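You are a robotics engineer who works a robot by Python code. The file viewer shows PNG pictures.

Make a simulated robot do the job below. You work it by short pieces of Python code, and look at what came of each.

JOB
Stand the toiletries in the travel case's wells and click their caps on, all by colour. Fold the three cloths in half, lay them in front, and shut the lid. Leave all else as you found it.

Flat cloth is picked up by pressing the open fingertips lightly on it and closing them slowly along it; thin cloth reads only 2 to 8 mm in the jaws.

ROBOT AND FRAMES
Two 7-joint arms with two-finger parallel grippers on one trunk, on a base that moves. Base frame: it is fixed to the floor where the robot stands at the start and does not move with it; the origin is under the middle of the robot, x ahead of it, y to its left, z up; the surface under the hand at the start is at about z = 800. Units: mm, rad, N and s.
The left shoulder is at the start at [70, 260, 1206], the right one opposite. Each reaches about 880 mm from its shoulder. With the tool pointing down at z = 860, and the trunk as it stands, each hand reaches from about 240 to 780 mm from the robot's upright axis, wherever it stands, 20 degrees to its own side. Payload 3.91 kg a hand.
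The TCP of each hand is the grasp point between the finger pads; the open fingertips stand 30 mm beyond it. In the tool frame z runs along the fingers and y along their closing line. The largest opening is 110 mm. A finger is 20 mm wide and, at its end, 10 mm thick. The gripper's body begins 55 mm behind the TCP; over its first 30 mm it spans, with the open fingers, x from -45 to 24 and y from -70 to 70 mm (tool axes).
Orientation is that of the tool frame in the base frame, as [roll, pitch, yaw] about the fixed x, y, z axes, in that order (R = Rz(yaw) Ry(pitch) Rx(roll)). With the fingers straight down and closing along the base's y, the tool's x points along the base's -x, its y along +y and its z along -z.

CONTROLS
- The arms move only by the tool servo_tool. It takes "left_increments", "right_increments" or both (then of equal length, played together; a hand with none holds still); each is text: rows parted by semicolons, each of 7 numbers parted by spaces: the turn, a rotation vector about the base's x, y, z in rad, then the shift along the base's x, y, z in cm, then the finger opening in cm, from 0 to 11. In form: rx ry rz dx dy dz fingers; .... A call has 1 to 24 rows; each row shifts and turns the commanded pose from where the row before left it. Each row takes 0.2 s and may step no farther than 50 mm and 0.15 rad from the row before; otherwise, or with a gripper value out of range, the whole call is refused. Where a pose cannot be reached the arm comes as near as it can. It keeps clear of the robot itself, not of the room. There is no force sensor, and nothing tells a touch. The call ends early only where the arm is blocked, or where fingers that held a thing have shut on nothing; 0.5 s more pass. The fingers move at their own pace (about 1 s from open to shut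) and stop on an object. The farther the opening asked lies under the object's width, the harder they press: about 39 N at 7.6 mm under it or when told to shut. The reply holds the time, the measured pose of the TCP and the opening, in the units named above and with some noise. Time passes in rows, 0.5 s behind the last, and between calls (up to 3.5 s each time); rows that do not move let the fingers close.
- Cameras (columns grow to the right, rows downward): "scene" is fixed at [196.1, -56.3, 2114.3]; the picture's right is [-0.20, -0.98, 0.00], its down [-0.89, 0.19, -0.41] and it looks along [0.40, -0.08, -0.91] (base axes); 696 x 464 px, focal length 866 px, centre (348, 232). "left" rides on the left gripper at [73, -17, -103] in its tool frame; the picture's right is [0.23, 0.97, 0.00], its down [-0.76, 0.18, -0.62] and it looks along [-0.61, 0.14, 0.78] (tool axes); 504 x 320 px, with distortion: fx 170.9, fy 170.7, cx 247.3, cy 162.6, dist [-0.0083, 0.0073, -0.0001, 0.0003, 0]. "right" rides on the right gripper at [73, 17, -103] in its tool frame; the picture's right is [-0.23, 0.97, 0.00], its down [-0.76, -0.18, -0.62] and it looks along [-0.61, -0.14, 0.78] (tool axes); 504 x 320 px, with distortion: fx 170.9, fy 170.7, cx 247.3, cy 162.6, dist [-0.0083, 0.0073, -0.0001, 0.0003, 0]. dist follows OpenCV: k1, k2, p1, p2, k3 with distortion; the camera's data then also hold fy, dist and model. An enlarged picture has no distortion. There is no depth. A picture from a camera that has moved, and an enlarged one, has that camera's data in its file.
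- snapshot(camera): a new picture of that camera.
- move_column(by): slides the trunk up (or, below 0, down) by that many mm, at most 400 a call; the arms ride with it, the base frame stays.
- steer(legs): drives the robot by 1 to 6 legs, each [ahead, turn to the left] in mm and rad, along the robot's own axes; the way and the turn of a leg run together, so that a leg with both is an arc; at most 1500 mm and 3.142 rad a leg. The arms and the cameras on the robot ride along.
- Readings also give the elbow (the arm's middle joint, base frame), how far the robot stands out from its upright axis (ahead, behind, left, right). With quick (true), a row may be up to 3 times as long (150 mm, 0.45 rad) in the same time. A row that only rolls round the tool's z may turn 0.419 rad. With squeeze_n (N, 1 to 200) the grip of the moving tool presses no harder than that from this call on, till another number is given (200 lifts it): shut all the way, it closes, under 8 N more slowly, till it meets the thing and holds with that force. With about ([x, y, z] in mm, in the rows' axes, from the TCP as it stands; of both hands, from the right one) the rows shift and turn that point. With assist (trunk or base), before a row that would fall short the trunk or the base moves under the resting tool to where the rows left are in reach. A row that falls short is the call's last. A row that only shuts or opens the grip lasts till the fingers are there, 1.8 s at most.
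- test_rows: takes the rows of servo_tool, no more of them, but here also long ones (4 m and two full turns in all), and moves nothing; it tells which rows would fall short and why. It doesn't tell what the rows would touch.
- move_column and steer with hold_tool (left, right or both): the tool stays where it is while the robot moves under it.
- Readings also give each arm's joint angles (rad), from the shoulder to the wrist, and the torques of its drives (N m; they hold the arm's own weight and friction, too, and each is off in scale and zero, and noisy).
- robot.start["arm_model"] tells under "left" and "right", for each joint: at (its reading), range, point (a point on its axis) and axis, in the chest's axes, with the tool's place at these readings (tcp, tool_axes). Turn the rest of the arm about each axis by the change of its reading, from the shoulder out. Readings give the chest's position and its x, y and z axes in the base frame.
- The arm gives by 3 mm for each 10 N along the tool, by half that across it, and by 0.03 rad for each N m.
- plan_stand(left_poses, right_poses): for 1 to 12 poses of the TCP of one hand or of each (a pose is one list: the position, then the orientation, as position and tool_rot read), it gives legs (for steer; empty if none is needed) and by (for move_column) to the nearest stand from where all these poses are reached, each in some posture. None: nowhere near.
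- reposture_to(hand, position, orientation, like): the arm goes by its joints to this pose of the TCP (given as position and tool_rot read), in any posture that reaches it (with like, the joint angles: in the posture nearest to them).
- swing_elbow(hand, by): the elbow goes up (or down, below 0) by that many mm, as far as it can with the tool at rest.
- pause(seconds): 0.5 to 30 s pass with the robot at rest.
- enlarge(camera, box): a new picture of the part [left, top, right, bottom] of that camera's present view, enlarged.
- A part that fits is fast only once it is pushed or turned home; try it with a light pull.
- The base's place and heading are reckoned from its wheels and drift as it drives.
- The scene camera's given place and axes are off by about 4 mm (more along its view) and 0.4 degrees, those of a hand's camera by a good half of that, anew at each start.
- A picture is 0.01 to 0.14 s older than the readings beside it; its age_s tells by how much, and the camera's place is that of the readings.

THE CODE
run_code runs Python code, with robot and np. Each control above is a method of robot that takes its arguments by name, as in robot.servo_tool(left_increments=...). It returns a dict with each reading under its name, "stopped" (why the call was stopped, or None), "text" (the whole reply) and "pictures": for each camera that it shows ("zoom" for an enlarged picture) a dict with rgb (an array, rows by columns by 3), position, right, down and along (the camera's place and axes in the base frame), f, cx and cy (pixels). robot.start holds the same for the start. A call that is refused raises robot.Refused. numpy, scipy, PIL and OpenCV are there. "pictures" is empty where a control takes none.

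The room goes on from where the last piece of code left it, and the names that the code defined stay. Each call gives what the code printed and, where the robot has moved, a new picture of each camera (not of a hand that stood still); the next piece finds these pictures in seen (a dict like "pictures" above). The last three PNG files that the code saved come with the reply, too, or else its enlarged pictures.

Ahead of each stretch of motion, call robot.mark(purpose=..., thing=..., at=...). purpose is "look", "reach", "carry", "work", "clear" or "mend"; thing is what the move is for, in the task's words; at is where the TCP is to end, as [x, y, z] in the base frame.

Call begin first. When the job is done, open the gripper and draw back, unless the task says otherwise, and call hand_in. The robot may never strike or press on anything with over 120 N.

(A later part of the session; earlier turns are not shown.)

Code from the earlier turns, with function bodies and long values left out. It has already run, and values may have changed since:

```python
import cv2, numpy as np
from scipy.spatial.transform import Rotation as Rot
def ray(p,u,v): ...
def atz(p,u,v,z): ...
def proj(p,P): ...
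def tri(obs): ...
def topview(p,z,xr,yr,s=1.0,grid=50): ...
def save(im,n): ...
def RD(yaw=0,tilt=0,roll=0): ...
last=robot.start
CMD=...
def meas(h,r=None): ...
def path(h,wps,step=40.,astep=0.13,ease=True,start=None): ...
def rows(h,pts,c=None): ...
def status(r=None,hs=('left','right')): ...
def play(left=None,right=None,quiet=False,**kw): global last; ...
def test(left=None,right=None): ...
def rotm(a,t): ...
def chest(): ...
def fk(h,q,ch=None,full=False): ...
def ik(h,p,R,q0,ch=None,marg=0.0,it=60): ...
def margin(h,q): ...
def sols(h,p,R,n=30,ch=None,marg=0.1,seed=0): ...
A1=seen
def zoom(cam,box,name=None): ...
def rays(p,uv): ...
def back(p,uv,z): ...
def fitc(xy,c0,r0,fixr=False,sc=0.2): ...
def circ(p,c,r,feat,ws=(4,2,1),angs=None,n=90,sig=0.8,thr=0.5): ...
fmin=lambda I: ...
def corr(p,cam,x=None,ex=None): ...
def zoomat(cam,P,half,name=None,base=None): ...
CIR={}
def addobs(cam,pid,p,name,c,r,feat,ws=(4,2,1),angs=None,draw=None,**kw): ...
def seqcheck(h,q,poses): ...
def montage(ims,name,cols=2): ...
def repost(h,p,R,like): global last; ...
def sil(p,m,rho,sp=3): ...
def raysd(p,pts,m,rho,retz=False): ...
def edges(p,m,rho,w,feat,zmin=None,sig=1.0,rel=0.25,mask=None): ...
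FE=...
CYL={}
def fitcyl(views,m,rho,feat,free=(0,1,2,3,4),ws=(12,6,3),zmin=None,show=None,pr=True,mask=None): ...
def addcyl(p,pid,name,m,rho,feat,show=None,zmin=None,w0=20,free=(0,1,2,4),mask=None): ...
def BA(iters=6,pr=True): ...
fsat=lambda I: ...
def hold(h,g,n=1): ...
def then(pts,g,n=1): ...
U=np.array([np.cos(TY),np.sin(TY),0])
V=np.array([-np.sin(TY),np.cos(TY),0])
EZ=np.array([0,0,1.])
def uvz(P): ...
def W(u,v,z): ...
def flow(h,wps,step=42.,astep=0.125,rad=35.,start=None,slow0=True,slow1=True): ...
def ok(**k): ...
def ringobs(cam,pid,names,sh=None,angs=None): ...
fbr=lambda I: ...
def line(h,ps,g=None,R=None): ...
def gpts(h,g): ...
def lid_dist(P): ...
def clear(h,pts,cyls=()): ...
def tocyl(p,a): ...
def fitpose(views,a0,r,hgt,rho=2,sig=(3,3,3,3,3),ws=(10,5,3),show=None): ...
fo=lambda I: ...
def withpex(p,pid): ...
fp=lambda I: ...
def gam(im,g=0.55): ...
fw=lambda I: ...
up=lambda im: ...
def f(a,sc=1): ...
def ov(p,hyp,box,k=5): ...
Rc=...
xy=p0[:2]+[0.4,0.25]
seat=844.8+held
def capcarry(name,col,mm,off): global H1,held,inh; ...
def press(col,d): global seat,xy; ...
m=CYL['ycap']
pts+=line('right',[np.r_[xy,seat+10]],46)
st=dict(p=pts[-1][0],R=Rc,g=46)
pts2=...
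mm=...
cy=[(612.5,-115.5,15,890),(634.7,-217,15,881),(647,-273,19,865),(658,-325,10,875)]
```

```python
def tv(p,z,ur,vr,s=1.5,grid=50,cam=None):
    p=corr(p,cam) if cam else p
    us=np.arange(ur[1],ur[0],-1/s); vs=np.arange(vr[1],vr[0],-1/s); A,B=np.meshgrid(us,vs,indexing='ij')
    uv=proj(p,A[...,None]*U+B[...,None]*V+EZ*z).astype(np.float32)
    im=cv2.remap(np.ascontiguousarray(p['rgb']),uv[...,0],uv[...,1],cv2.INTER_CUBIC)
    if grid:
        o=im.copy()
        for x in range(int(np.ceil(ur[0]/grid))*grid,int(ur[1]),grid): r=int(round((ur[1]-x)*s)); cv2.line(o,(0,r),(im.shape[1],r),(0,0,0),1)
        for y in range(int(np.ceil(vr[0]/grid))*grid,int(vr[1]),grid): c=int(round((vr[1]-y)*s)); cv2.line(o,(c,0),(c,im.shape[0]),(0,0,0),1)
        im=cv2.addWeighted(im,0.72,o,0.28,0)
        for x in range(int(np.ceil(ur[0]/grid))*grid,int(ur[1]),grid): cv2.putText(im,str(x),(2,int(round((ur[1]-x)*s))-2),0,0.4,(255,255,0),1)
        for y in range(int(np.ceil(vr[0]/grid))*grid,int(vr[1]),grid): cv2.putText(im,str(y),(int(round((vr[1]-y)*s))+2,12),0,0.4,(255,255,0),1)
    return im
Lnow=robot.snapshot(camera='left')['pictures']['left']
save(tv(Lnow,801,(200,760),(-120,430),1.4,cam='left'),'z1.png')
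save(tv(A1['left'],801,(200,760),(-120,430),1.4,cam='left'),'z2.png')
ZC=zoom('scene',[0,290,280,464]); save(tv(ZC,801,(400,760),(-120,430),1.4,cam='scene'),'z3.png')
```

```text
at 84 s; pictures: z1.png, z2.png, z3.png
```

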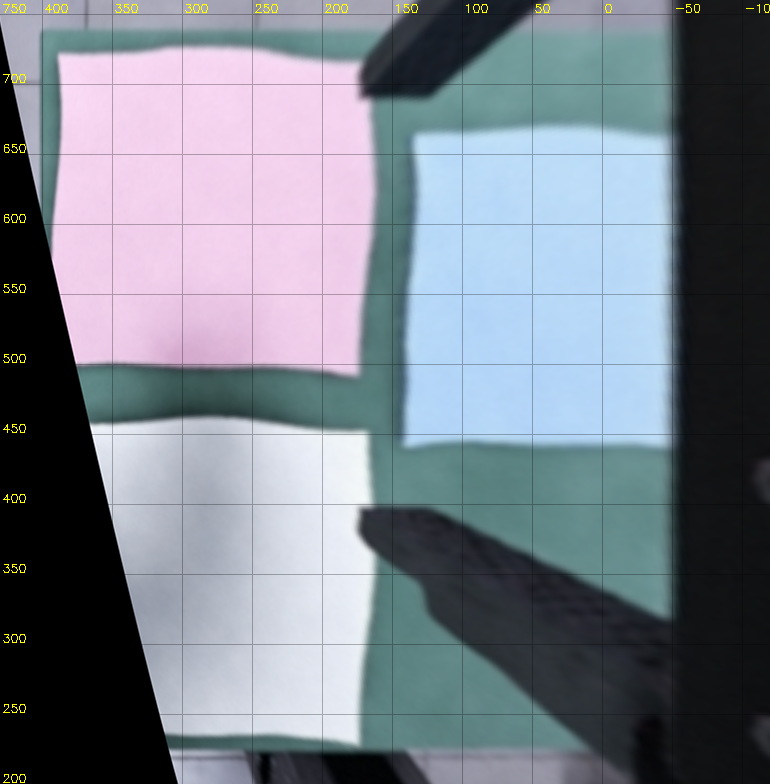

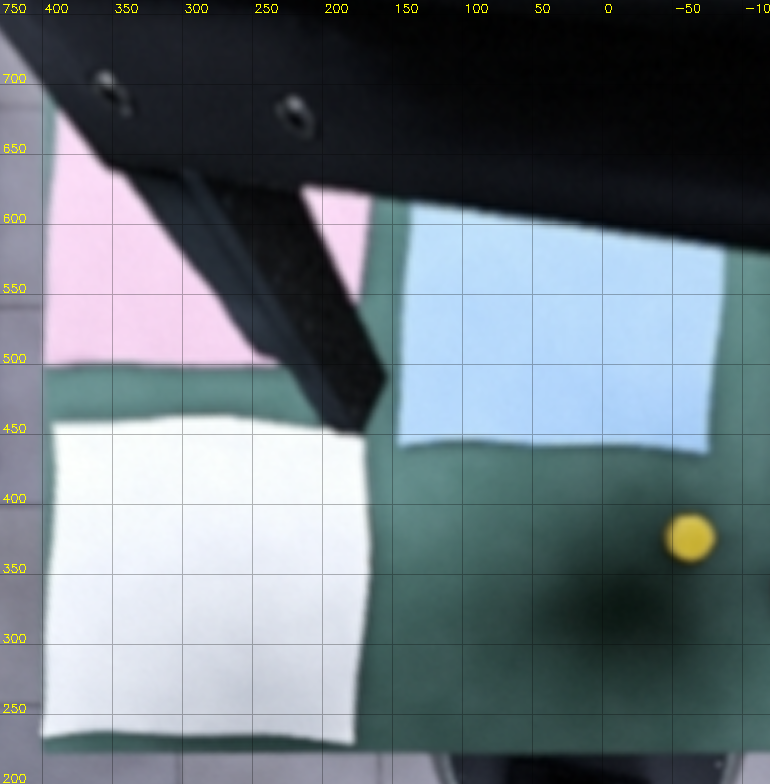

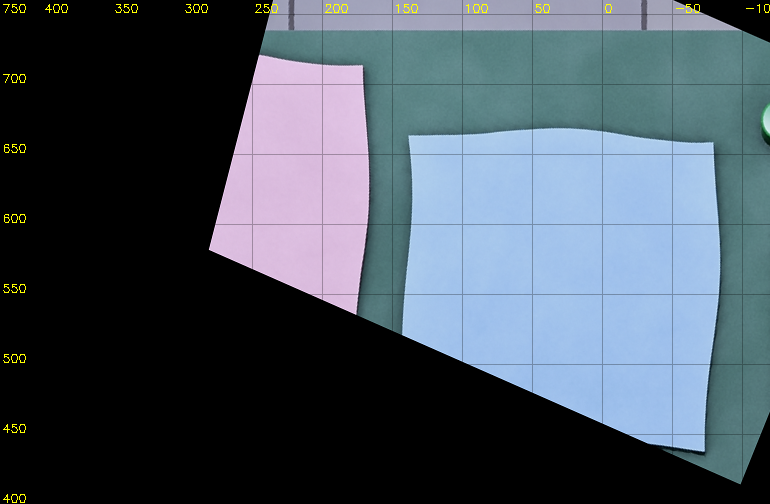

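```python
def RL(fwd=0,lean=0): return Rot.from_rotvec(-np.radians(fwd)*V)*Rot.from_rotvec(-np.radians(lean)*U)*RD(12.25-90)
def RR(fwd=0,lean=0): return Rot.from_rotvec(-np.radians(fwd)*V)*Rot.from_rotvec(np.radians(lean)*U)*RD(12.25+90)
print(RL(30,0).apply([0,0,1])@U,RL(0,20).apply([0,0,1])@V,RR(0,20).apply([0,0,1])@V)
def tip(P,R): return np.array(P)-30*R.apply([0,0,1])
def chs(th,dz=0): return np.array([0,0,1206.+dz]),Rot.from_euler('z',th,degrees=True).as_matrix()
qR0=np.array([1.6,0.1,-1.95,1.3,-1.2,0.1,1.0]); qL0=np.array([1.7,0.4,-1.95,1.5,-1.2,0.1,1.2])
def reach(name,pl,pr,Rl,Rr,ths,dz=0):
    for th in ths:
        o=[]
        for h,P,R,q0 in (('left',pl,Rl,qL0),('right',pr,Rr,qR0)):
            q,e=ik(h,tip(W(*P),R),R,q0,chs(th,dz),marg=0.08,it=100); o.append(f'{h} err {e:5.1f} q {np.round(q,2).tolist()}')
        print(name,'heading',th,' | '.join(o))
reach('blue',(554,112,799),(549,-55,799),RL(),RR(),[0])
reach('bay far',(530,-235,900),(525,-402,900),RL(30),RR(30),[0,-10])
reach('bay near',(432,-235,815),(427,-402,815),RL(30),RR(30),[0,-10])
reach('bay d1',(505,-235,815),(505,-402,815),RL(0),RR(0),[0,-10])
reach('pink',(611.5,362,799),(605.5,193,799),RL(),RR(),[25,30,35,40])
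reach('pink',(611.5,362,799),(605.5,193,799),RL(),RR(),[30,35],-80)
reach('white',(348,362,799),(341.5,194,799),RL(),RR(),[20,30,40])
cl1=corr(A1['left'],'left')
print('cabinet foot',[uvz(atz(cl1,u,v,0)).round() for u,v in ((423,135),(395,250),(470,10),(445,120))])
save(np.vstack([tv(ZS2:=zoom('scene',[255,235,545,464]),z,(360,640),(-510,-140),1.7,cam='scene') for z in (826.8,840)]),'z1.png')
```

```text
0.5000000000000001 -0.34202014332566877 0.34202014332566877
blue heading 0 left err   0.0 q [1.56, 0.49, -1.98, 1.68, -1.16, -0.05, 1.39] | right err   0.0 q [1.51, -0.29, -2.0, 0.92, -1.2, 0.2, 1.04]
bay far heading 0 left err  20.4 q [1.61, -0.32, -1.79, 1.25, -1.39, -0.4, 1.77] | right err   0.0 q [1.69, 0.81, -1.94, 1.92, -0.93, -0.41, 0.81]
bay far heading -10 left err   0.0 q [1.73, -0.25, -1.99, 1.4, -1.39, -0.24, 2.05] | right err   0.0 q [1.68, 0.55, -1.93, 1.74, -0.88, -0.32, 0.74]
bay near heading 0 left err  41.0 q [1.39, -0.32, -1.81, 1.43, -1.39, -0.62, 1.94] | right err   0.0 q [1.48, 0.96, -2.01, 2.14, -0.74, -0.69, 0.71]
bay near heading -10 left err  17.3 q [1.55, -0.32, -2.03, 1.53, -1.39, -0.4, 2.29] | right err   0.0 q [1.51, 0.71, -2.0, 1.99, -0.74, -0.6, 0.68]
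bay d1 heading 0 left err  21.8 q [1.39, -0.32, -1.63, 0.82, -1.37, -0.13, 1.34] | right err   0.0 q [1.62, 0.52, -2.05, 1.42, -1.13, 0.11, 0.71]
bay d1 heading -10 left err   0.0 q [1.52, -0.17, -1.91, 1.03, -1.26, 0.13, 1.62] | right err   0.0 q [1.6, 0.22, -2.09, 1.16, -1.11, 0.23, 0.6]
pink heading 25 left err   0.0 q [1.56, 0.08, -2.35, 0.74, -0.98, 0.54, 0.61] | right err  25.1 q [1.53, -0.32, -2.24, 0.68, -0.98, 0.44, 1.4]
pink heading 30 left err   2.2 q [1.47, -0.14, -2.49, 0.39, -1.0, 0.75, 0.5] | right err   2.5 q [1.56, -0.32, -2.49, 0.68, -0.87, 0.65, 1.56]
pink heading 35 left err  16.7 q [1.46, -0.22, -2.49, 0.37, -0.95, 0.73, 0.52] | right err   0.0 q [1.48, -0.15, -2.02, 0.67, -1.22, 0.28, 1.28]
pink heading 40 left err  31.5 q [1.46, -0.3, -2.49, 0.35, -0.9, 0.7, 0.53] | right err   0.0 q [1.49, 0.05, -1.91, 0.9, -1.25, 0.14, 1.38]
pink heading 30 left err   0.0 q [1.7, -0.07, -2.49, 0.7, -0.97, 0.76, 0.64] | right err   0.0 q [1.64, -0.31, -2.2, 0.6, -1.23, 0.56, 1.29]
pink heading 35 left err   9.8 q [1.61, -0.22, -2.49, 0.44, -1.06, 0.82, 0.49] | right err   0.0 q [1.62, -0.09, -1.93, 0.81, -1.34, 0.29, 1.32]
white heading 20 left err   0.0 q [1.59, 0.82, -2.09, 2.16, -1.14, -0.26, 1.15] | right err  18.3 q [1.35, -0.32, -1.73, 1.46, -1.39, -0.2, 1.9]
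white heading 30 left err   0.0 q [1.59, 0.58, -2.05, 2.0, -1.13, -0.18, 1.07] | right err   0.0 q [1.44, -0.24, -1.83, 1.58, -1.35, -0.13, 2.13]
white heading 40 left err   0.0 q [1.59, 0.35, -2.03, 1.82, -1.13, -0.09, 0.96] | right err   0.0 q [1.46, -0.06, -1.84, 1.77, -1.33, -0.17, 2.32]
cabinet foot [array([ 435., 1267.,    0.]), array([1358., 1226.,    0.]), array([-326., 1380.,    0.]), array([ 330., 1396.,    0.])]
at 84 s; pictures: z1.png
```

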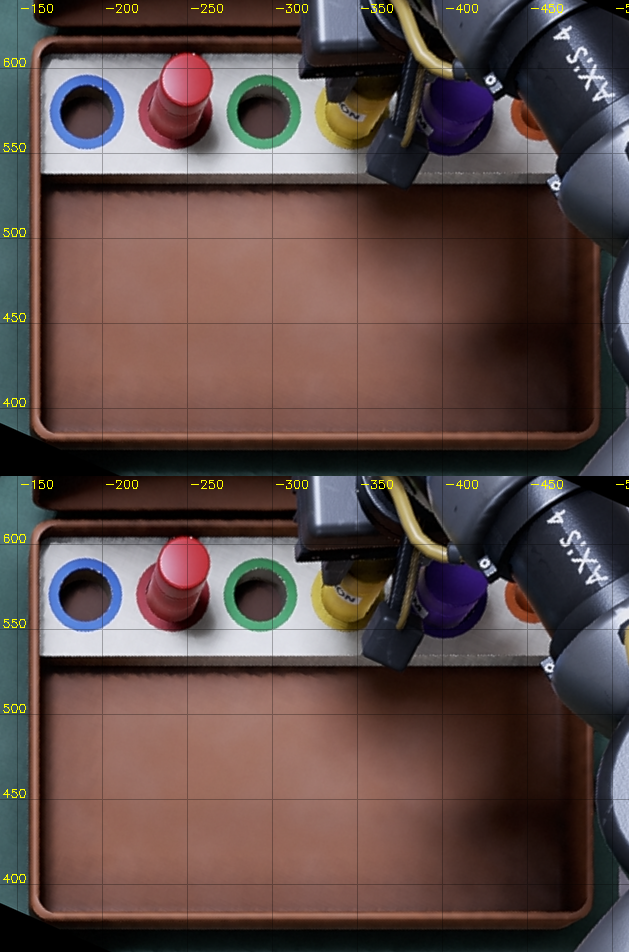

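```python
cy=[(612.5,-115.5,15,890),(634.7,-217,15,890),(647,-273,19,865),(658,-325,10,875)]
reach('bay far',(530,-239,900),(525,-405,900),RL(30),RR(30),[-22]); reach('bay near',(432,-239,815),(427,-405,815),RL(30),RR(30),[-22]); reach('bay d1',(505,-239,815),(505,-405,815),RL(0),RR(0),[-22])
robot.mark(purpose='clear',thing='yellow cap',at=[float(xy[0]),float(xy[1]),945])
pts=line('right',[np.r_[xy,seat+1],np.r_[xy,seat-0.8]]); pts=then(pts,46,2); pts+=line('right',[np.r_[xy,seat+10]],46)
st=dict(p=pts[-1][0],R=Rc,g=46)
BL,BR=(554,112),(549,-55)
pts2=flow('right',[(np.r_[xy,950],None,46),(W(515,-270,955),RD(38),44),(W(520,-110,920),RD(88),44),(W(*BR,860),RR(),44)],rad=25,start=st,slow0=False)
clear('right',pts2,cy)
Lp=flow('left',[(W(550,135,920),RL(),44),(W(*BL,860),RL(),44)],step=22)
Lp=hold('left',110,len(pts+pts2)-len(Lp))+Lp
print(len(pts+pts2),len(Lp))
if ok(right=pts+pts2,left=Lp):
    robot.mark(purpose='reach',thing='blue cloth',at=[float(x) for x in W(*BR,829)])
    r=play(right=pts+pts2,left=Lp)
```

```text
bay far heading -22 left err   0.0 q [1.79, -0.04, -2.08, 1.67, -1.39, -0.23, 2.3] | right err   0.0 q [1.67, 0.24, -1.94, 1.48, -0.82, -0.19, 0.63]
bay near heading -22 left err   0.0 q [1.64, -0.26, -2.18, 1.7, -1.39, -0.3, 2.61] | right err   0.0 q [1.52, 0.42, -2.0, 1.78, -0.71, -0.46, 0.61]
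bay d1 heading -22 left err   0.0 q [1.53, 0.14, -1.87, 1.37, -1.26, 0.02, 1.84] | right err   0.0 q [1.58, -0.2, -2.33, 0.71, -1.02, 0.55, 0.48]
least clearance [27. 29. 29. 55. 87.] at rows [0 5 0 0 0]
19 19
left p [517.4 227.7 859.9] err [-0.22  0.7  -0.1 ] roterr(deg) [ 0.07  0.23 -0.03] g 44.1 q [1.75, 0.44, -2.21, 1.76, -0.99, 0.06, 1.49]
right p [547.3  62.7 859.7] err [-0.87 -0.04 -0.3 ] roterr(deg) [0.12 0.   0.23] g 43.5 q [1.64, -0.29, -2.12, 1.05, -1.09, 0.33, 1.18]
at 89 s; pictures: scene, right, left
```

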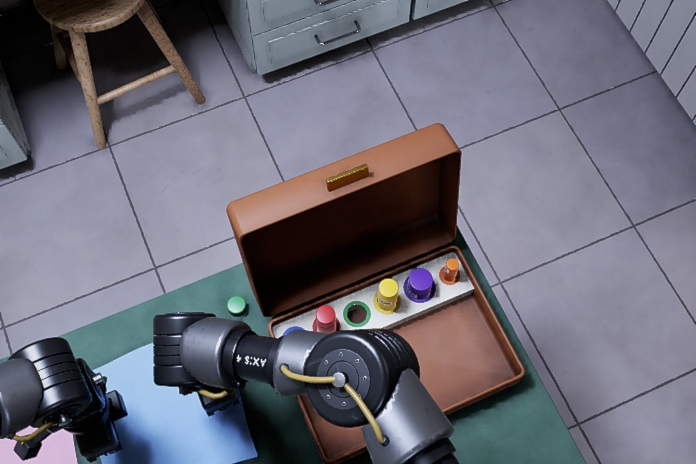

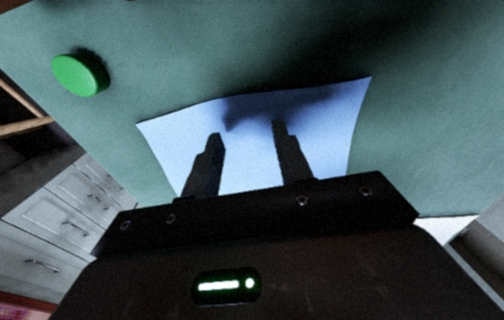

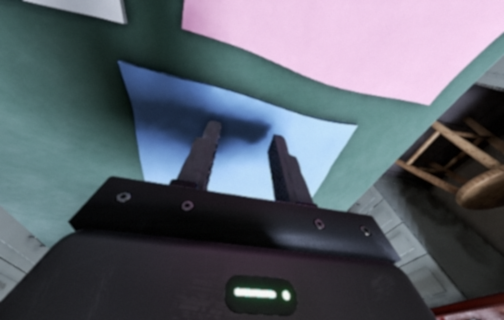

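```python
bR=seen['right']; bL=seen['left']
a=zoomat('right',W(659,-79,800),14); b=zoomat('right',W(437,-74,800),14); c_=zoomat('left',W(663,138,800),14); d_=zoomat('left',W(442,144,800),14)
ims=[]
for p,(u,v) in ((a,(659,-79)),(b,(437,-74)),(c_,(663,138)),(d_,(442,144))):
    im=gam(p['rgb'],0.7).copy(); q=corr(p,p['cam'])
    for z,col in ((798,(255,0,0)),(802,(255,255,0))):
        x,y=proj(q,W(u,v,z)); cv2.drawMarker(im,(int(x),int(y)),col,cv2.MARKER_CROSS,10,1)
    ims.append(im)
montage(ims,'z1.png')
save(np.hstack([tv(bL,801,(420,690),(20,190),2,cam='left'),tv(bR,801,(420,690),(-130,40),2,cam='right')]),'z2.png')
```

```text
at 89 s; pictures: z1.png, z2.png
```

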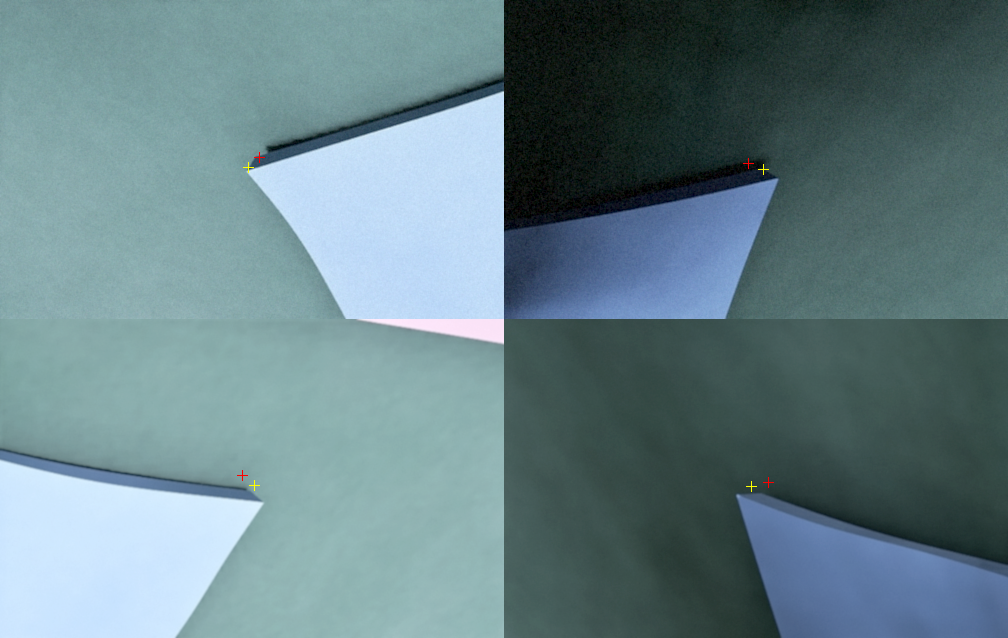

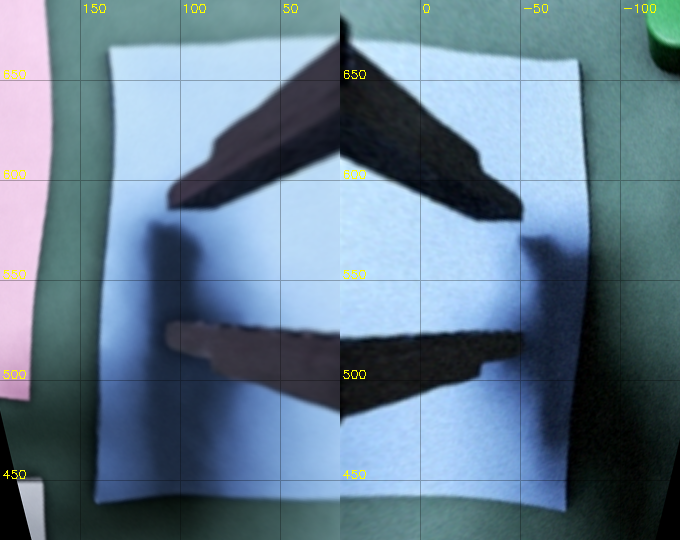

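```python
BL,BR=(554,110),(549.5,-56)
t0=(last['left_joint torques'][0],last['right_joint torques'][0])
r=play(left=line('left',[W(*BL,z) for z in (848,838,833,829)]),right=line('right',[W(*BR,z) for z in (848,838,833,829)]))
print(t0,last['left_joint torques'][0],last['right_joint torques'][0])
def both(name='z1.png',box=(150,70,350,197),g=0.7):
    montage([gam(zoom('left',box)['rgb'],g),gam(zoom('right',box)['rgb'],g)],name)
both()
```

```text
left p [517.4 225.4 833.7] err [-0.65  0.36  4.7 ] roterr(deg) [ 0.13 -0.06 -0.03] g 44.1 q [1.67, 0.44, -2.17, 1.71, -1.01, 0.02, 1.45]
right p [548.5  61.4 833.2] err [-0.37 -0.47  4.2 ] roterr(deg) [ 0.24 -0.28  0.17] g 43.2 q [1.56, -0.3, -2.1, 0.97, -1.11, 0.28, 1.12]
(21.64, 15.39) 16.89 11.47
at 90 s; pictures: scene, right, left, z1.png
```

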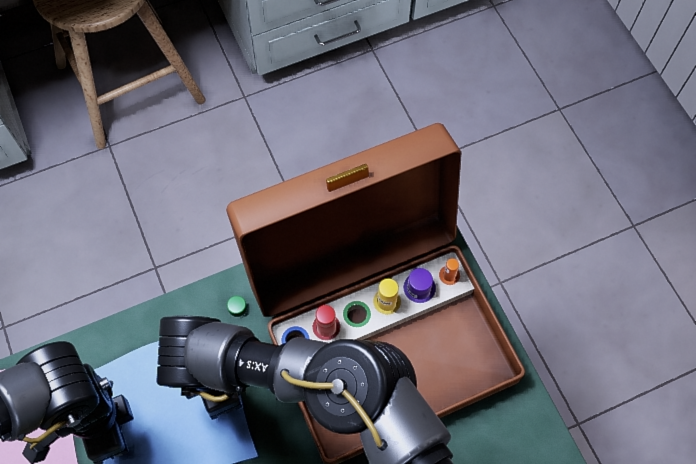

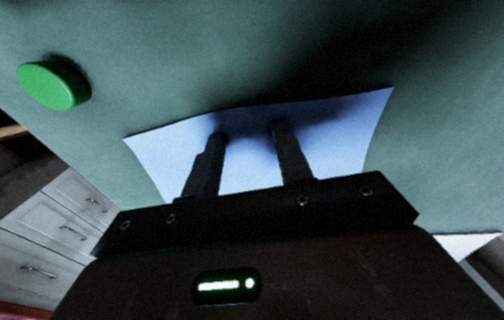

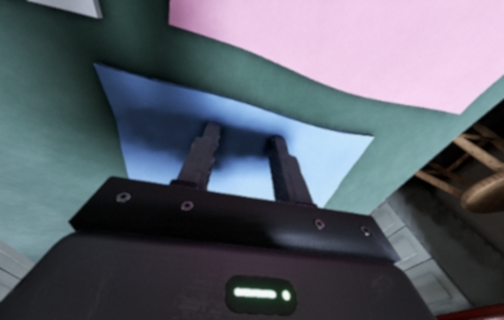

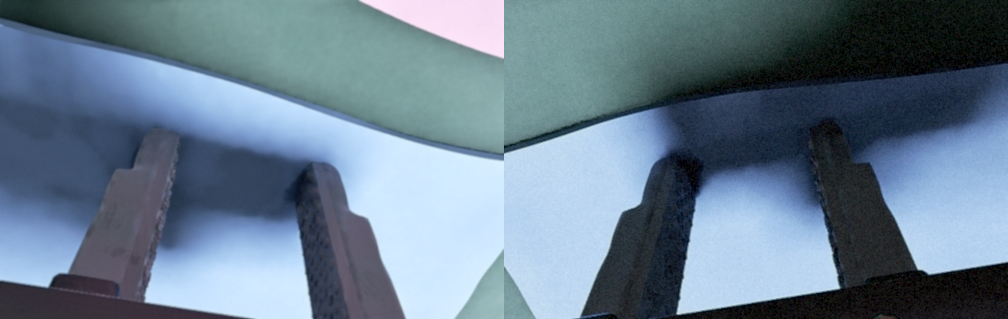

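```python
robot.mark(purpose='work',thing='blue cloth',at=[float(x) for x in W(*BR,833)])
gs=(40,36,32,28,24,20,16,12,6,0)
r=play(left=[(W(*BL,830.5),RL(),g) for g in gs],right=[(W(*BR,830.5),RR(),g) for g in gs])
both()
```

```text
left p [517.5 225.  834.5] err [-0.55 -0.04  4.  ] roterr(deg) [ 0.18 -0.29  0.14] g 6.9 q [1.67, 0.44, -2.17, 1.71, -1.01, 0.01, 1.46]
right p [547.8  62.5 833.4] err [-1.07  0.63  2.9 ] roterr(deg) [-0.24 -0.26  0.23] g 8.4 q [1.56, -0.3, -2.1, 0.97, -1.12, 0.28, 1.12]
at 99 s; pictures: scene, right, left, z1.png
```

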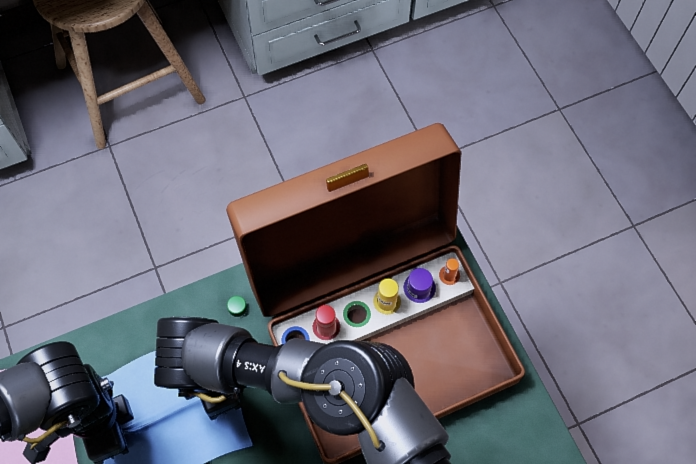

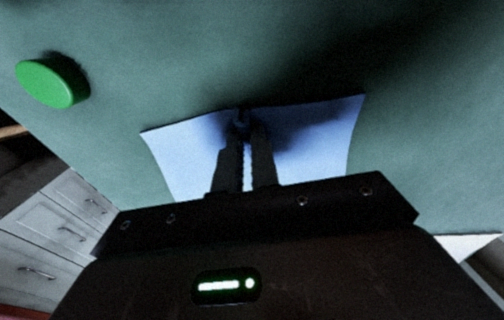

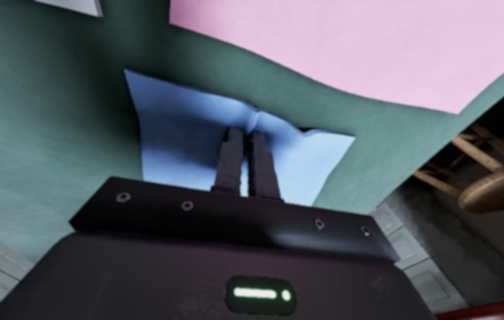

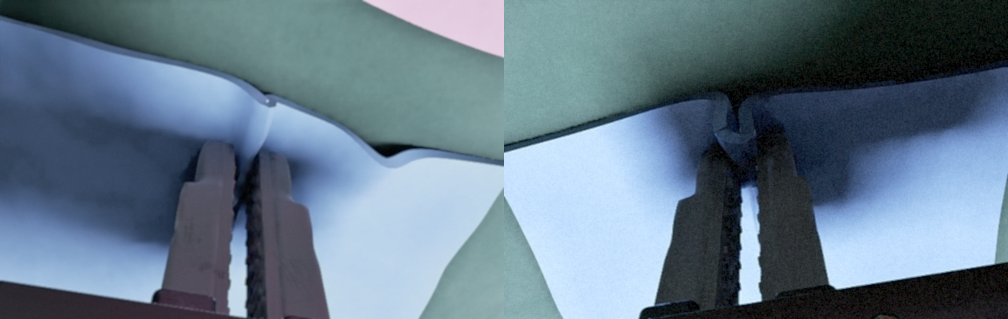

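```python
for h,uvs in (('left',((125,69),(354,137))),('right',((364,94),(140,132)))):
    print(h,[uvz(atz(corr(seen[h],h),u,v,803)).round() for u,v in uvs])
zs_=(838,850,868,890,912,930,942,948)
robot.mark(purpose='work',thing='blue cloth',at=[float(x) for x in W(*BR,948)])
r=play(left=line('left',[W(*BL,z) for z in zs_]),right=line('right',[W(*BR,z) for z in zs_]))
both(box=(130,20,370,172))
```

```text
left [array([460., 143., 803.]), array([649., 131., 803.])]
right [array([455., -71., 803.]), array([639., -80., 803.])]
left p [517.4 224.8 948.5] err [-0.65 -0.24  0.5 ] roterr(deg) [ 0.02 -0.09  0.08] g 6.3 q [1.9, 0.49, -2.09, 1.84, -1.15, 0.18, 1.53]
right p [548.3  61.9 948. ] err [-0.57  0.03  0.  ] roterr(deg) [-0.09 -0.11  0.17] g 6.3 q [1.77, -0.25, -1.96, 1.1, -1.26, 0.36, 1.16]
at 102 s; pictures: scene, right, left, z1.png
```

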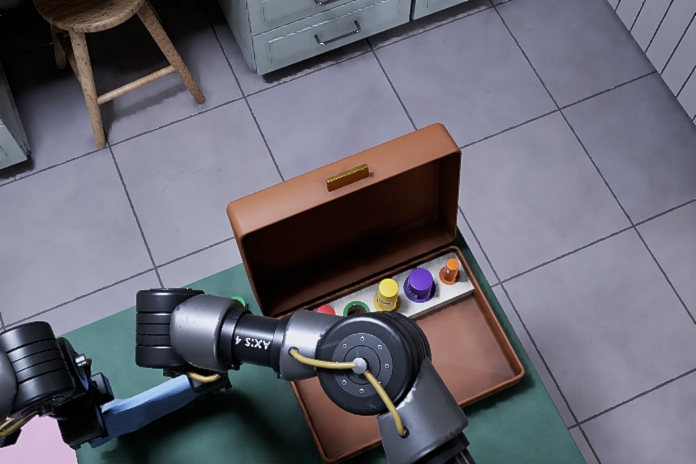

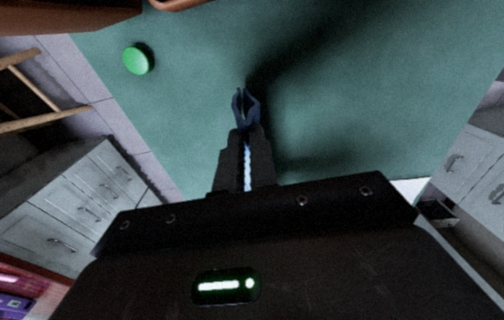

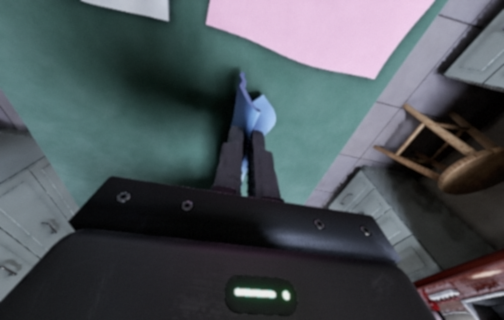

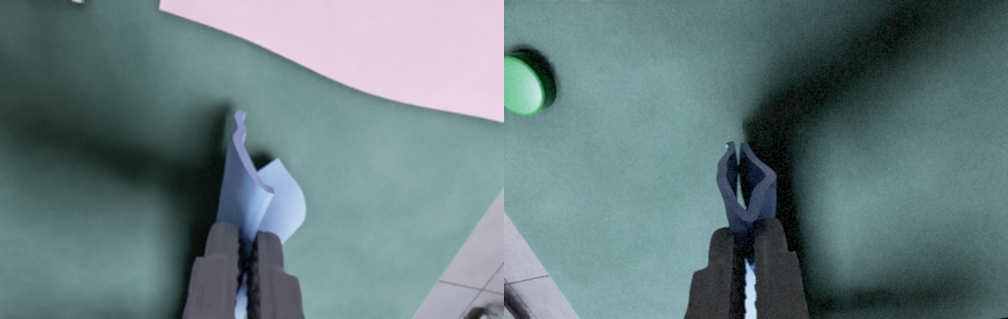

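```python
a=zoom('left',[208,60,292,113]); b=zoom('left',[208,95,292,148]); c_=zoom('scene',[70,355,220,455])
montage([gam(a['rgb'],0.9),gam(b['rgb'],0.9)],'z1.png',1); save(c_['rgb'],'z2.png')
```

```text
at 102 s; pictures: z1.png, z2.png
```

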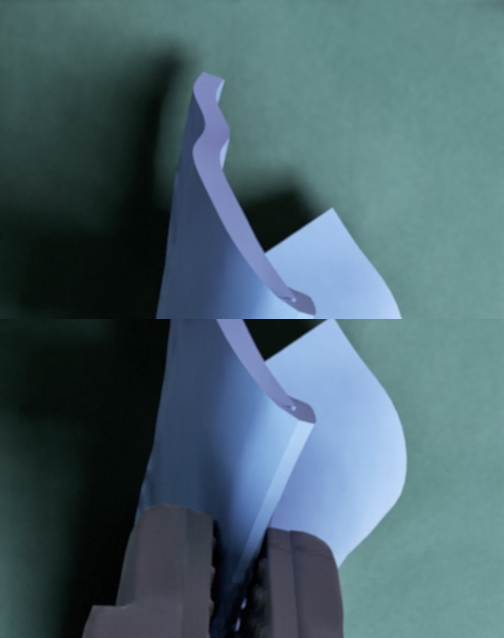

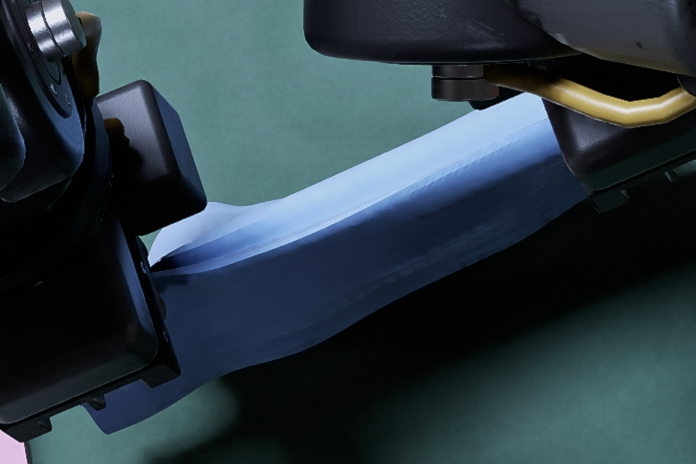

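```python
qa=corr(a,'left'); qb=corr(b,'left'); qc=corr(c_,'scene')
P,e=tri([(qa,207,74),(qc,108,433)]); print('near-left corner',uvz(P),e)
for z in (815,825,835,845,860): print(z,'far-left corner',uvz(atz(qa,332,208,z)))
for z in (905,915,925,935): print(z,'apex',uvz(atz(qb,312,98,z)),'band end',uvz(atz(qb,243,255,z)))
for z in (850,870,890): print(z,'bulge',uvz(atz(qb,407,140,z)),uvz(atz(qc,205,203,z)))
r1=zoom('right',[204,80,288,133]); r2=zoom('right',[204,125,288,178]); qr=corr(r1,'right')
l3=zoom('left',[208,125,292,178])
montage([gam(r1['rgb'],0.5),gam(b['rgb'],0.5),gam(r2['rgb'],0.5),gam(l3['rgb'],0.5)],'z1.png')
```

```text
near-left corner [541.45 142.83 825.95] [0.77 0.77]
815 far-left corner [575.22 120.32 815.  ]
825 far-left corner [573.6  123.04 825.  ]
835 far-left corner [571.98 125.77 835.  ]
845 far-left corner [570.36 128.5  845.  ]
860 far-left corner [567.93 132.59 860.  ]
905 apex [561.87 130.46 905.  ] band end [558.12 102.52 905.  ]
915 apex [560.17 134.18 915.  ] band end [556.67 108.15 915.  ]
925 apex [558.47 137.89 925.  ] band end [555.23 113.78 925.  ]
935 apex [556.76 141.61 935.  ] band end [553.78 119.41 935.  ]
850 bulge [592.94 105.82 850.  ] [590.99  89.46 850.  ]
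870 bulge [587.37 113.67 870.  ] [584.45  86.49 870.  ]
890 bulge [581.8  121.52 890.  ] [577.91  83.52 890.  ]
at 102 s; pictures: z1.png
```

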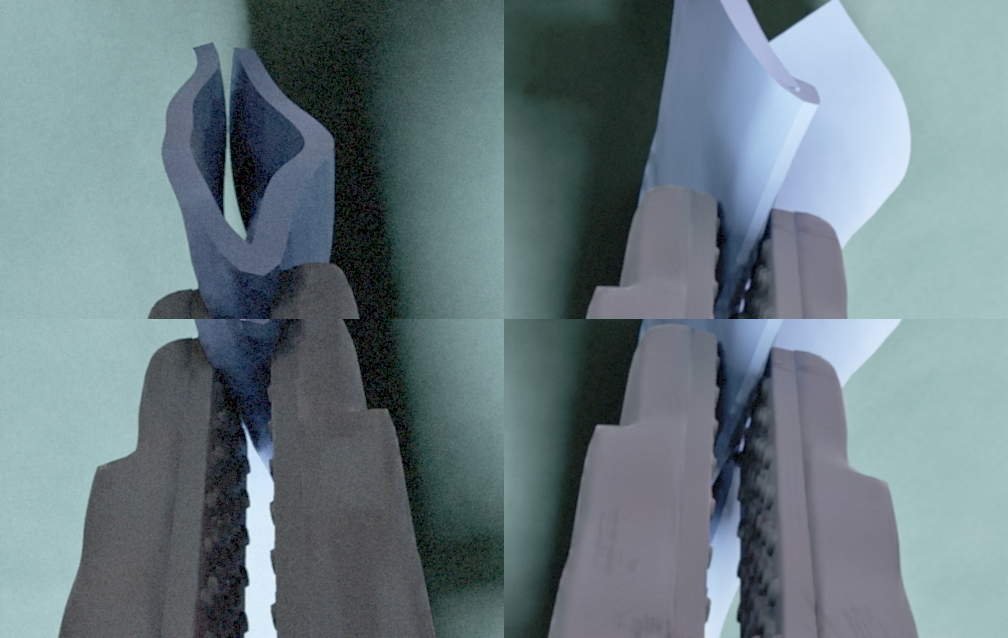

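```python
def pair(cu,cv,z,fwd,sp=166.,skew=0,g=0):
    """fingertip middle points at (cu, cv +- sp/2, z)"""
    Rl,Rr=RL(fwd),RR(fwd)
    return (tip(W(cu+skew/2,cv+sp/2,z),Rl),Rl,g),(tip(W(cu-skew/2,cv-sp/2,z),Rr),Rr,g)
def pairflow(wps,step=38.,rad=30.,**k):
    """both hands along the same rounded path; wps are results of pair()"""
    L=flow('left',[w[0] for w in wps],step=step,rad=rad,**k); Rr=flow('right',[w[1] for w in wps],step=step,rad=rad,**k)
    s=step
    while len(L)!=len(Rr):
        s*=0.98
        if len(L)<len(Rr): L=flow('left',[w[0] for w in wps],step=s,rad=rad,astep=0.125*s/step,**k)
        else: Rr=flow('right',[w[1] for w in wps],step=s,rad=rad,astep=0.125*s/step,**k)
    print('spacing',np.array([np.linalg.norm(a[0]-b[0]) for a,b in zip(L,Rr)]).round().tolist())
    return L,Rr
def turn(deg,ahead=0):
    global last
    r=robot.steer(legs=[[float(ahead),float(np.radians(deg))]]); last=r
    for h in CMD:
        p,R,g=meas(h); CMD[h]['p']=p; CMD[h]['R']=R
        print(h,uvz(p),g)
    print(r['stopped'],r['robot x, y, heading'],np.degrees(r['robot x, y, heading'][2])); return r
L,Rr=pairflow([pair(520,10,950,10,skew=4)],step=20)
if ok(left=L,right=Rr):
    robot.mark(purpose='carry',thing='blue cloth',at=[float(x) for x in W(420,-405,842)])
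    r=play(left=L,right=Rr)
    r=turn(-20)
```

```text
spacing [166.0, 166.0, 166.0, 166.0]
left p [485.3 200.4 980. ] err [ 0.01 -0.13  0.46] roterr(deg) [-0.14 -0.15  0.02] g 6.3 q [1.98, 0.46, -2.04, 2.11, -1.19, 0.0, 1.81]
right p [516.8  37.3 979.4] err [ 0.2  -0.16 -0.14] roterr(deg) [-0.02  0.11  0.23] g 6.3 q [1.88, -0.1, -1.91, 1.57, -1.18, 0.14, 1.46]
left [518.38 -88.71 979.9 ] 6.3
right [ 457.14 -243.03  978.7 ] 6.3
None [-2.2, 4.1, -0.351] -20.110818609091893
at 106 s; pictures: scene, right, left
```

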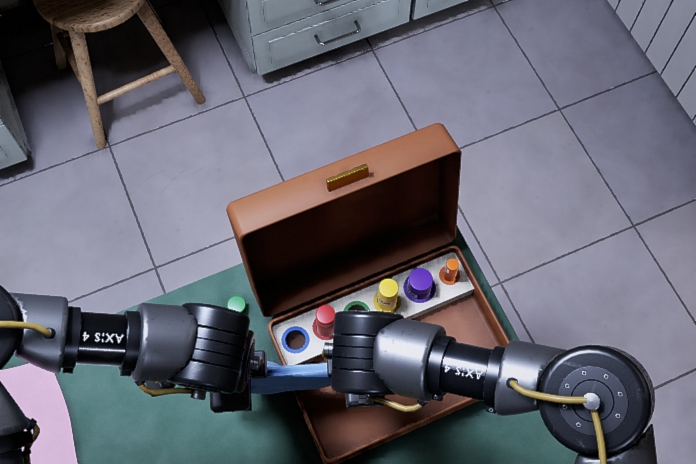

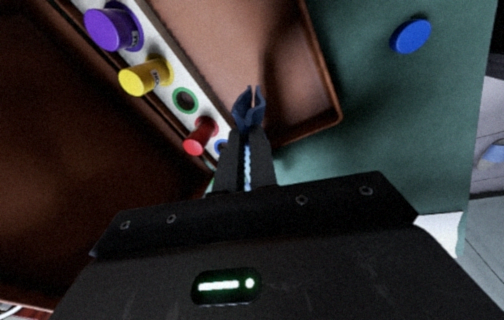

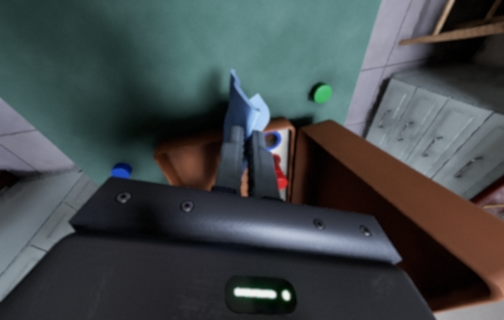

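```python
def drift(items):
    for cam,k in items:
        try:
            if k.startswith('w_'):
                c0=CIR[k]; z=zoomat(cam,c0[:3],34); c,r_,pt,sd=circ(corr(z,cam),c0[:3],c0[3],fmin,ws=(5,3,1.5,1)); print(cam,k,'du,dv',(uvz(c)-uvz(c0[:3]))[:2],'r',round(r_,1),len(pt))
            else:
                m=CYL[k]; z=zoomat(cam,np.r_[m[:2],810],35); m1,E=fitcyl([z],m,2,FE['blue' if k=='bcap' else 'green'],free=(0,1),ws=(30,15,8,4),pr=False); print(cam,k,'du,dv',(uvz(np.r_[m1[:2],0])-uvz(np.r_[m[:2],0]))[:2],len(E[0]))
        except Exception as e: print(cam,k,'failed',e)
drift([('right','w_green'),('right','bcap'),('left','gcap')])
L,Rr=pairflow([pair(520,-322,935,25),pair(520,-322,905,25)],rad=20)
st=[dict(p=x[-1][0],R=x[-1][1],g=0) for x in (L,Rr)]
lay=[pair(u,-322,z,25) for u,z in ((515,896),(503,888),(485,877),(466,863),(450,847),(439,831),(433,820),(430,815))]
L2_=[a[0] for a in lay]; R2_=[a[1] for a in lay]
clear('left',[(a,b,6) for a,b,_ in L+L2_],cy); clear('right',[(a,b,6) for a,b,_ in Rr+R2_],cy)
print(len(L),ok(left=L+L2_,right=Rr+R2_))
print(np.array([uvz(a+b.apply([0,0,30])) for a,b,_ in L]).round().tolist())
```

```text
right w_green du,dv [0.4  0.73] r 22.0 90
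right bcap du,dv [0.32 0.18] 127
left gcap du,dv [ 3.   -0.16] 81
spacing [165.0, 163.0, 161.0, 161.0, 163.0, 166.0, 166.0]
least clearance [ 86.  27.  91. 146. 203.] at rows [ 1  7  7  7 13]
least clearance [86. 91. 48. 45. 56.] at rows [6 0 7 8 7]
7 True
[[523.0, -106.0, 949.0], [522.0, -137.0, 945.0], [522.0, -169.0, 942.0], [521.0, -199.0, 939.0], [520.0, -230.0, 935.0], [520.0, -239.0, 916.0], [520.0, -239.0, 905.0]]
at 106 s; pictures: scene, 281_zoom.png, 283_zoom.png, 285_zoom.png
```

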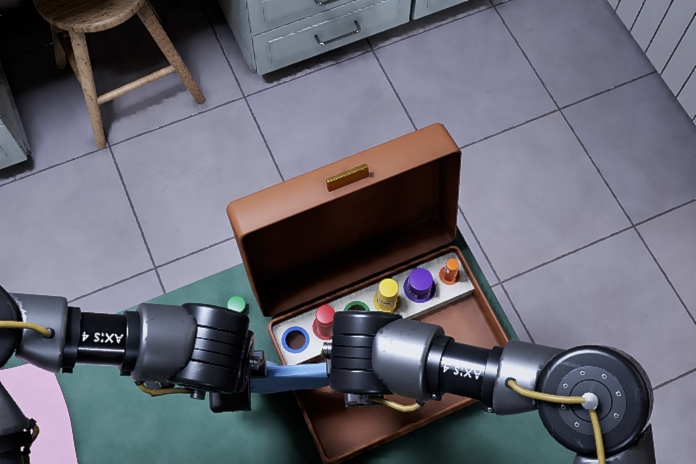

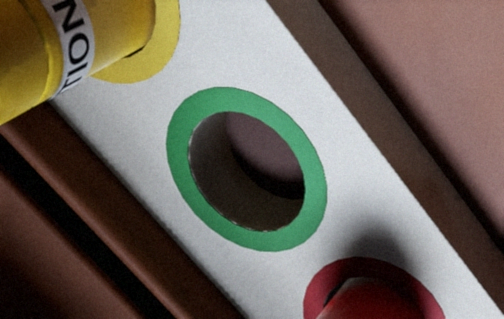

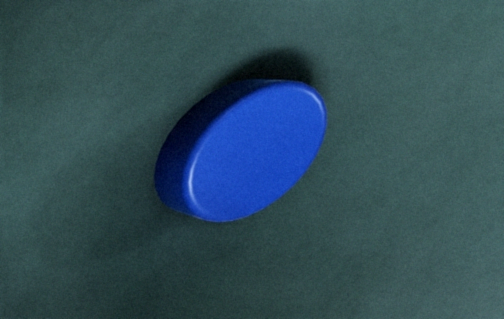

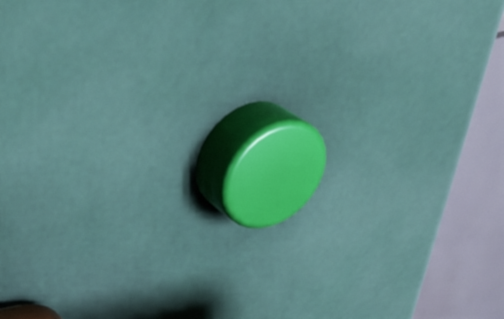

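```python
L,Rr=pairflow([pair(514,-322,946,25),pair(520,-322,903,25)],rad=20,step=34)
if ok(left=L,right=Rr):
    r=play(left=L,right=Rr)
    both(box=(130,20,370,172))
```

```text
spacing [165.0, 163.0, 162.0, 161.0, 162.0, 165.0, 166.0, 166.0]
left p [ 545.7 -127.7  929.9] err [-0.78 -1.78 -0.29] roterr(deg) [ 0.15 -0.16  0.14] g 6.0 q [1.86, -0.09, -2.14, 1.65, -1.24, -0.09, 2.27]
right p [ 580.9 -289.6  930.4] err [-0.8  -1.46  0.21] roterr(deg) [ 0.2   0.15 -0.06] g 6.0 q [1.77, 0.22, -2.08, 1.49, -0.8, -0.06, 0.73]
at 109 s; pictures: scene, right, left, z1.png
```

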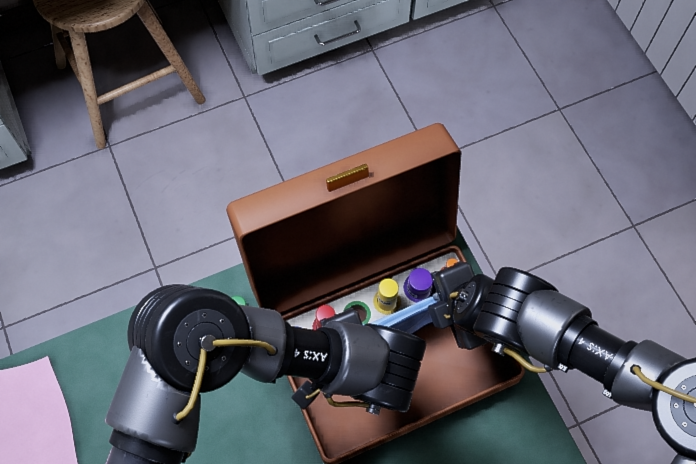

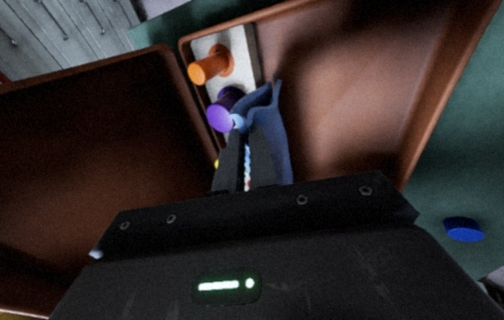

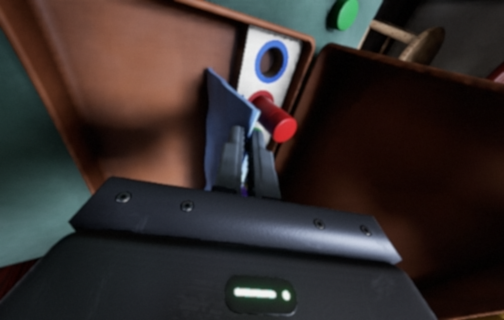

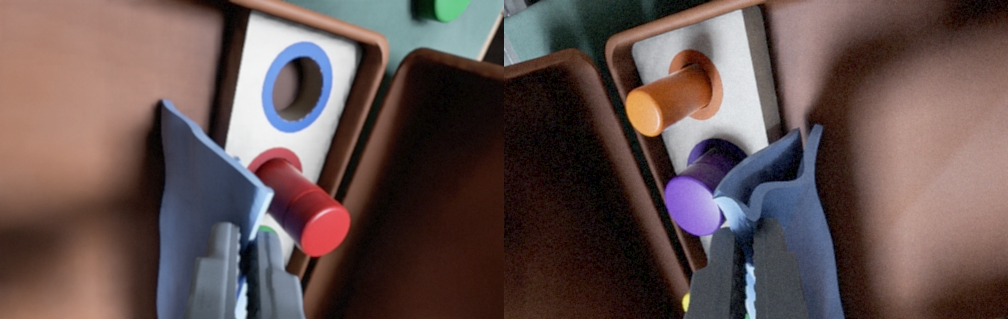

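```python
lay=[pair(u,-321,z,25) for u,z in ((519,897),(512,890),(499,882),(484,873),(468,862),(454,849),(443,836),(436,825),(432,818),(431,815))]
r=play(left=[a[0] for a in lay],right=[a[1] for a in lay])
both(box=(130,20,430,210))
```

```text
left p [ 458.8 -145.5  842.4] err [-0.5  -1.68  0.21] roterr(deg) [ 0.04 -0.18  0.14] g 6.0 q [1.68, -0.26, -2.19, 1.68, -1.27, -0.22, 2.52]
right p [ 493.7 -307.4  843. ] err [-0.82 -1.36  0.81] roterr(deg) [ 0.2   0.15 -0.06] g 6.3 q [1.64, 0.37, -2.16, 1.76, -0.69, -0.34, 0.74]
at 111 s; pictures: scene, right, left, z1.png
```

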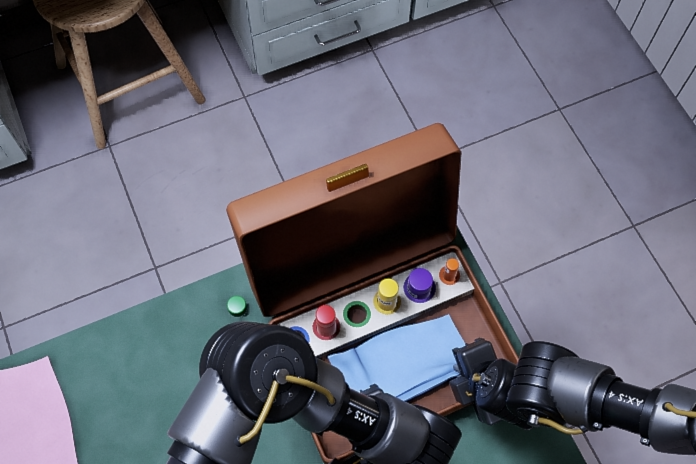

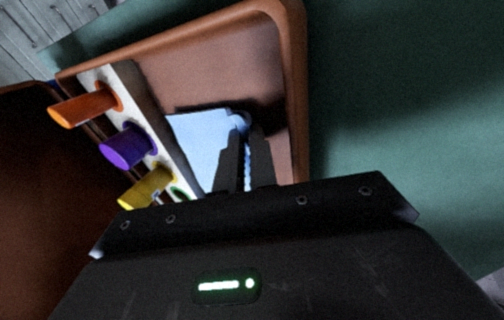

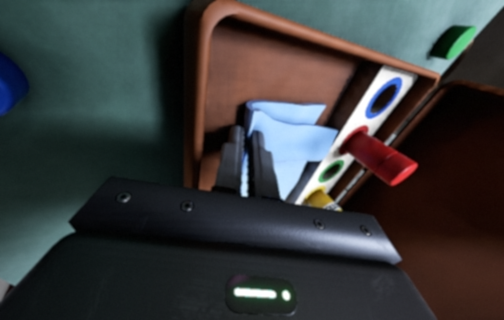

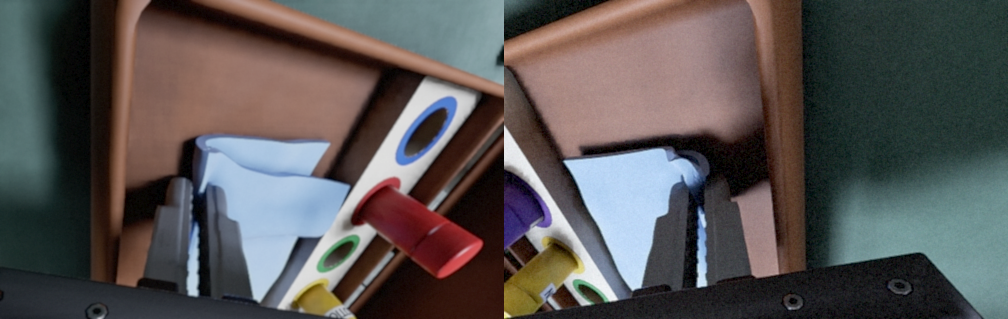

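```python
robot.mark(purpose='clear',thing='blue cloth',at=[float(x) for x in W(380,-405,935)])
rel=[pair(u,-321,z,25,g=g) for u,z,g in ((432,816,22),(431,818,22),(428,823,22),(422,834,22),(414,851,22),(405,875,22),(400,900,30),(398,915,44))]
L=[a[0] for a in rel]; Rr=[a[1] for a in rel]
if ok(left=L,right=Rr):
    r=play(left=L,right=Rr)
    ZB=zoom('scene',[290,290,540,457],'z2.png')
    both(box=(130,20,430,210))
```

```text
left p [ 426.8 -151.5  942.8] err [-0.25 -0.68  0.61] roterr(deg) [-0.02  0.1   0.14] g 44.1 q [1.93, -0.28, -2.05, 1.86, -1.31, -0.02, 2.65]
right p [ 461.7 -314.2  942.8] err [-0.57 -1.16  0.61] roterr(deg) [ 0.18 -0.03 -0.06] g 44.1 q [1.86, 0.46, -2.09, 2.0, -0.84, -0.27, 0.9]
at 113 s; pictures: scene, right, left, z2.png, z1.png
```

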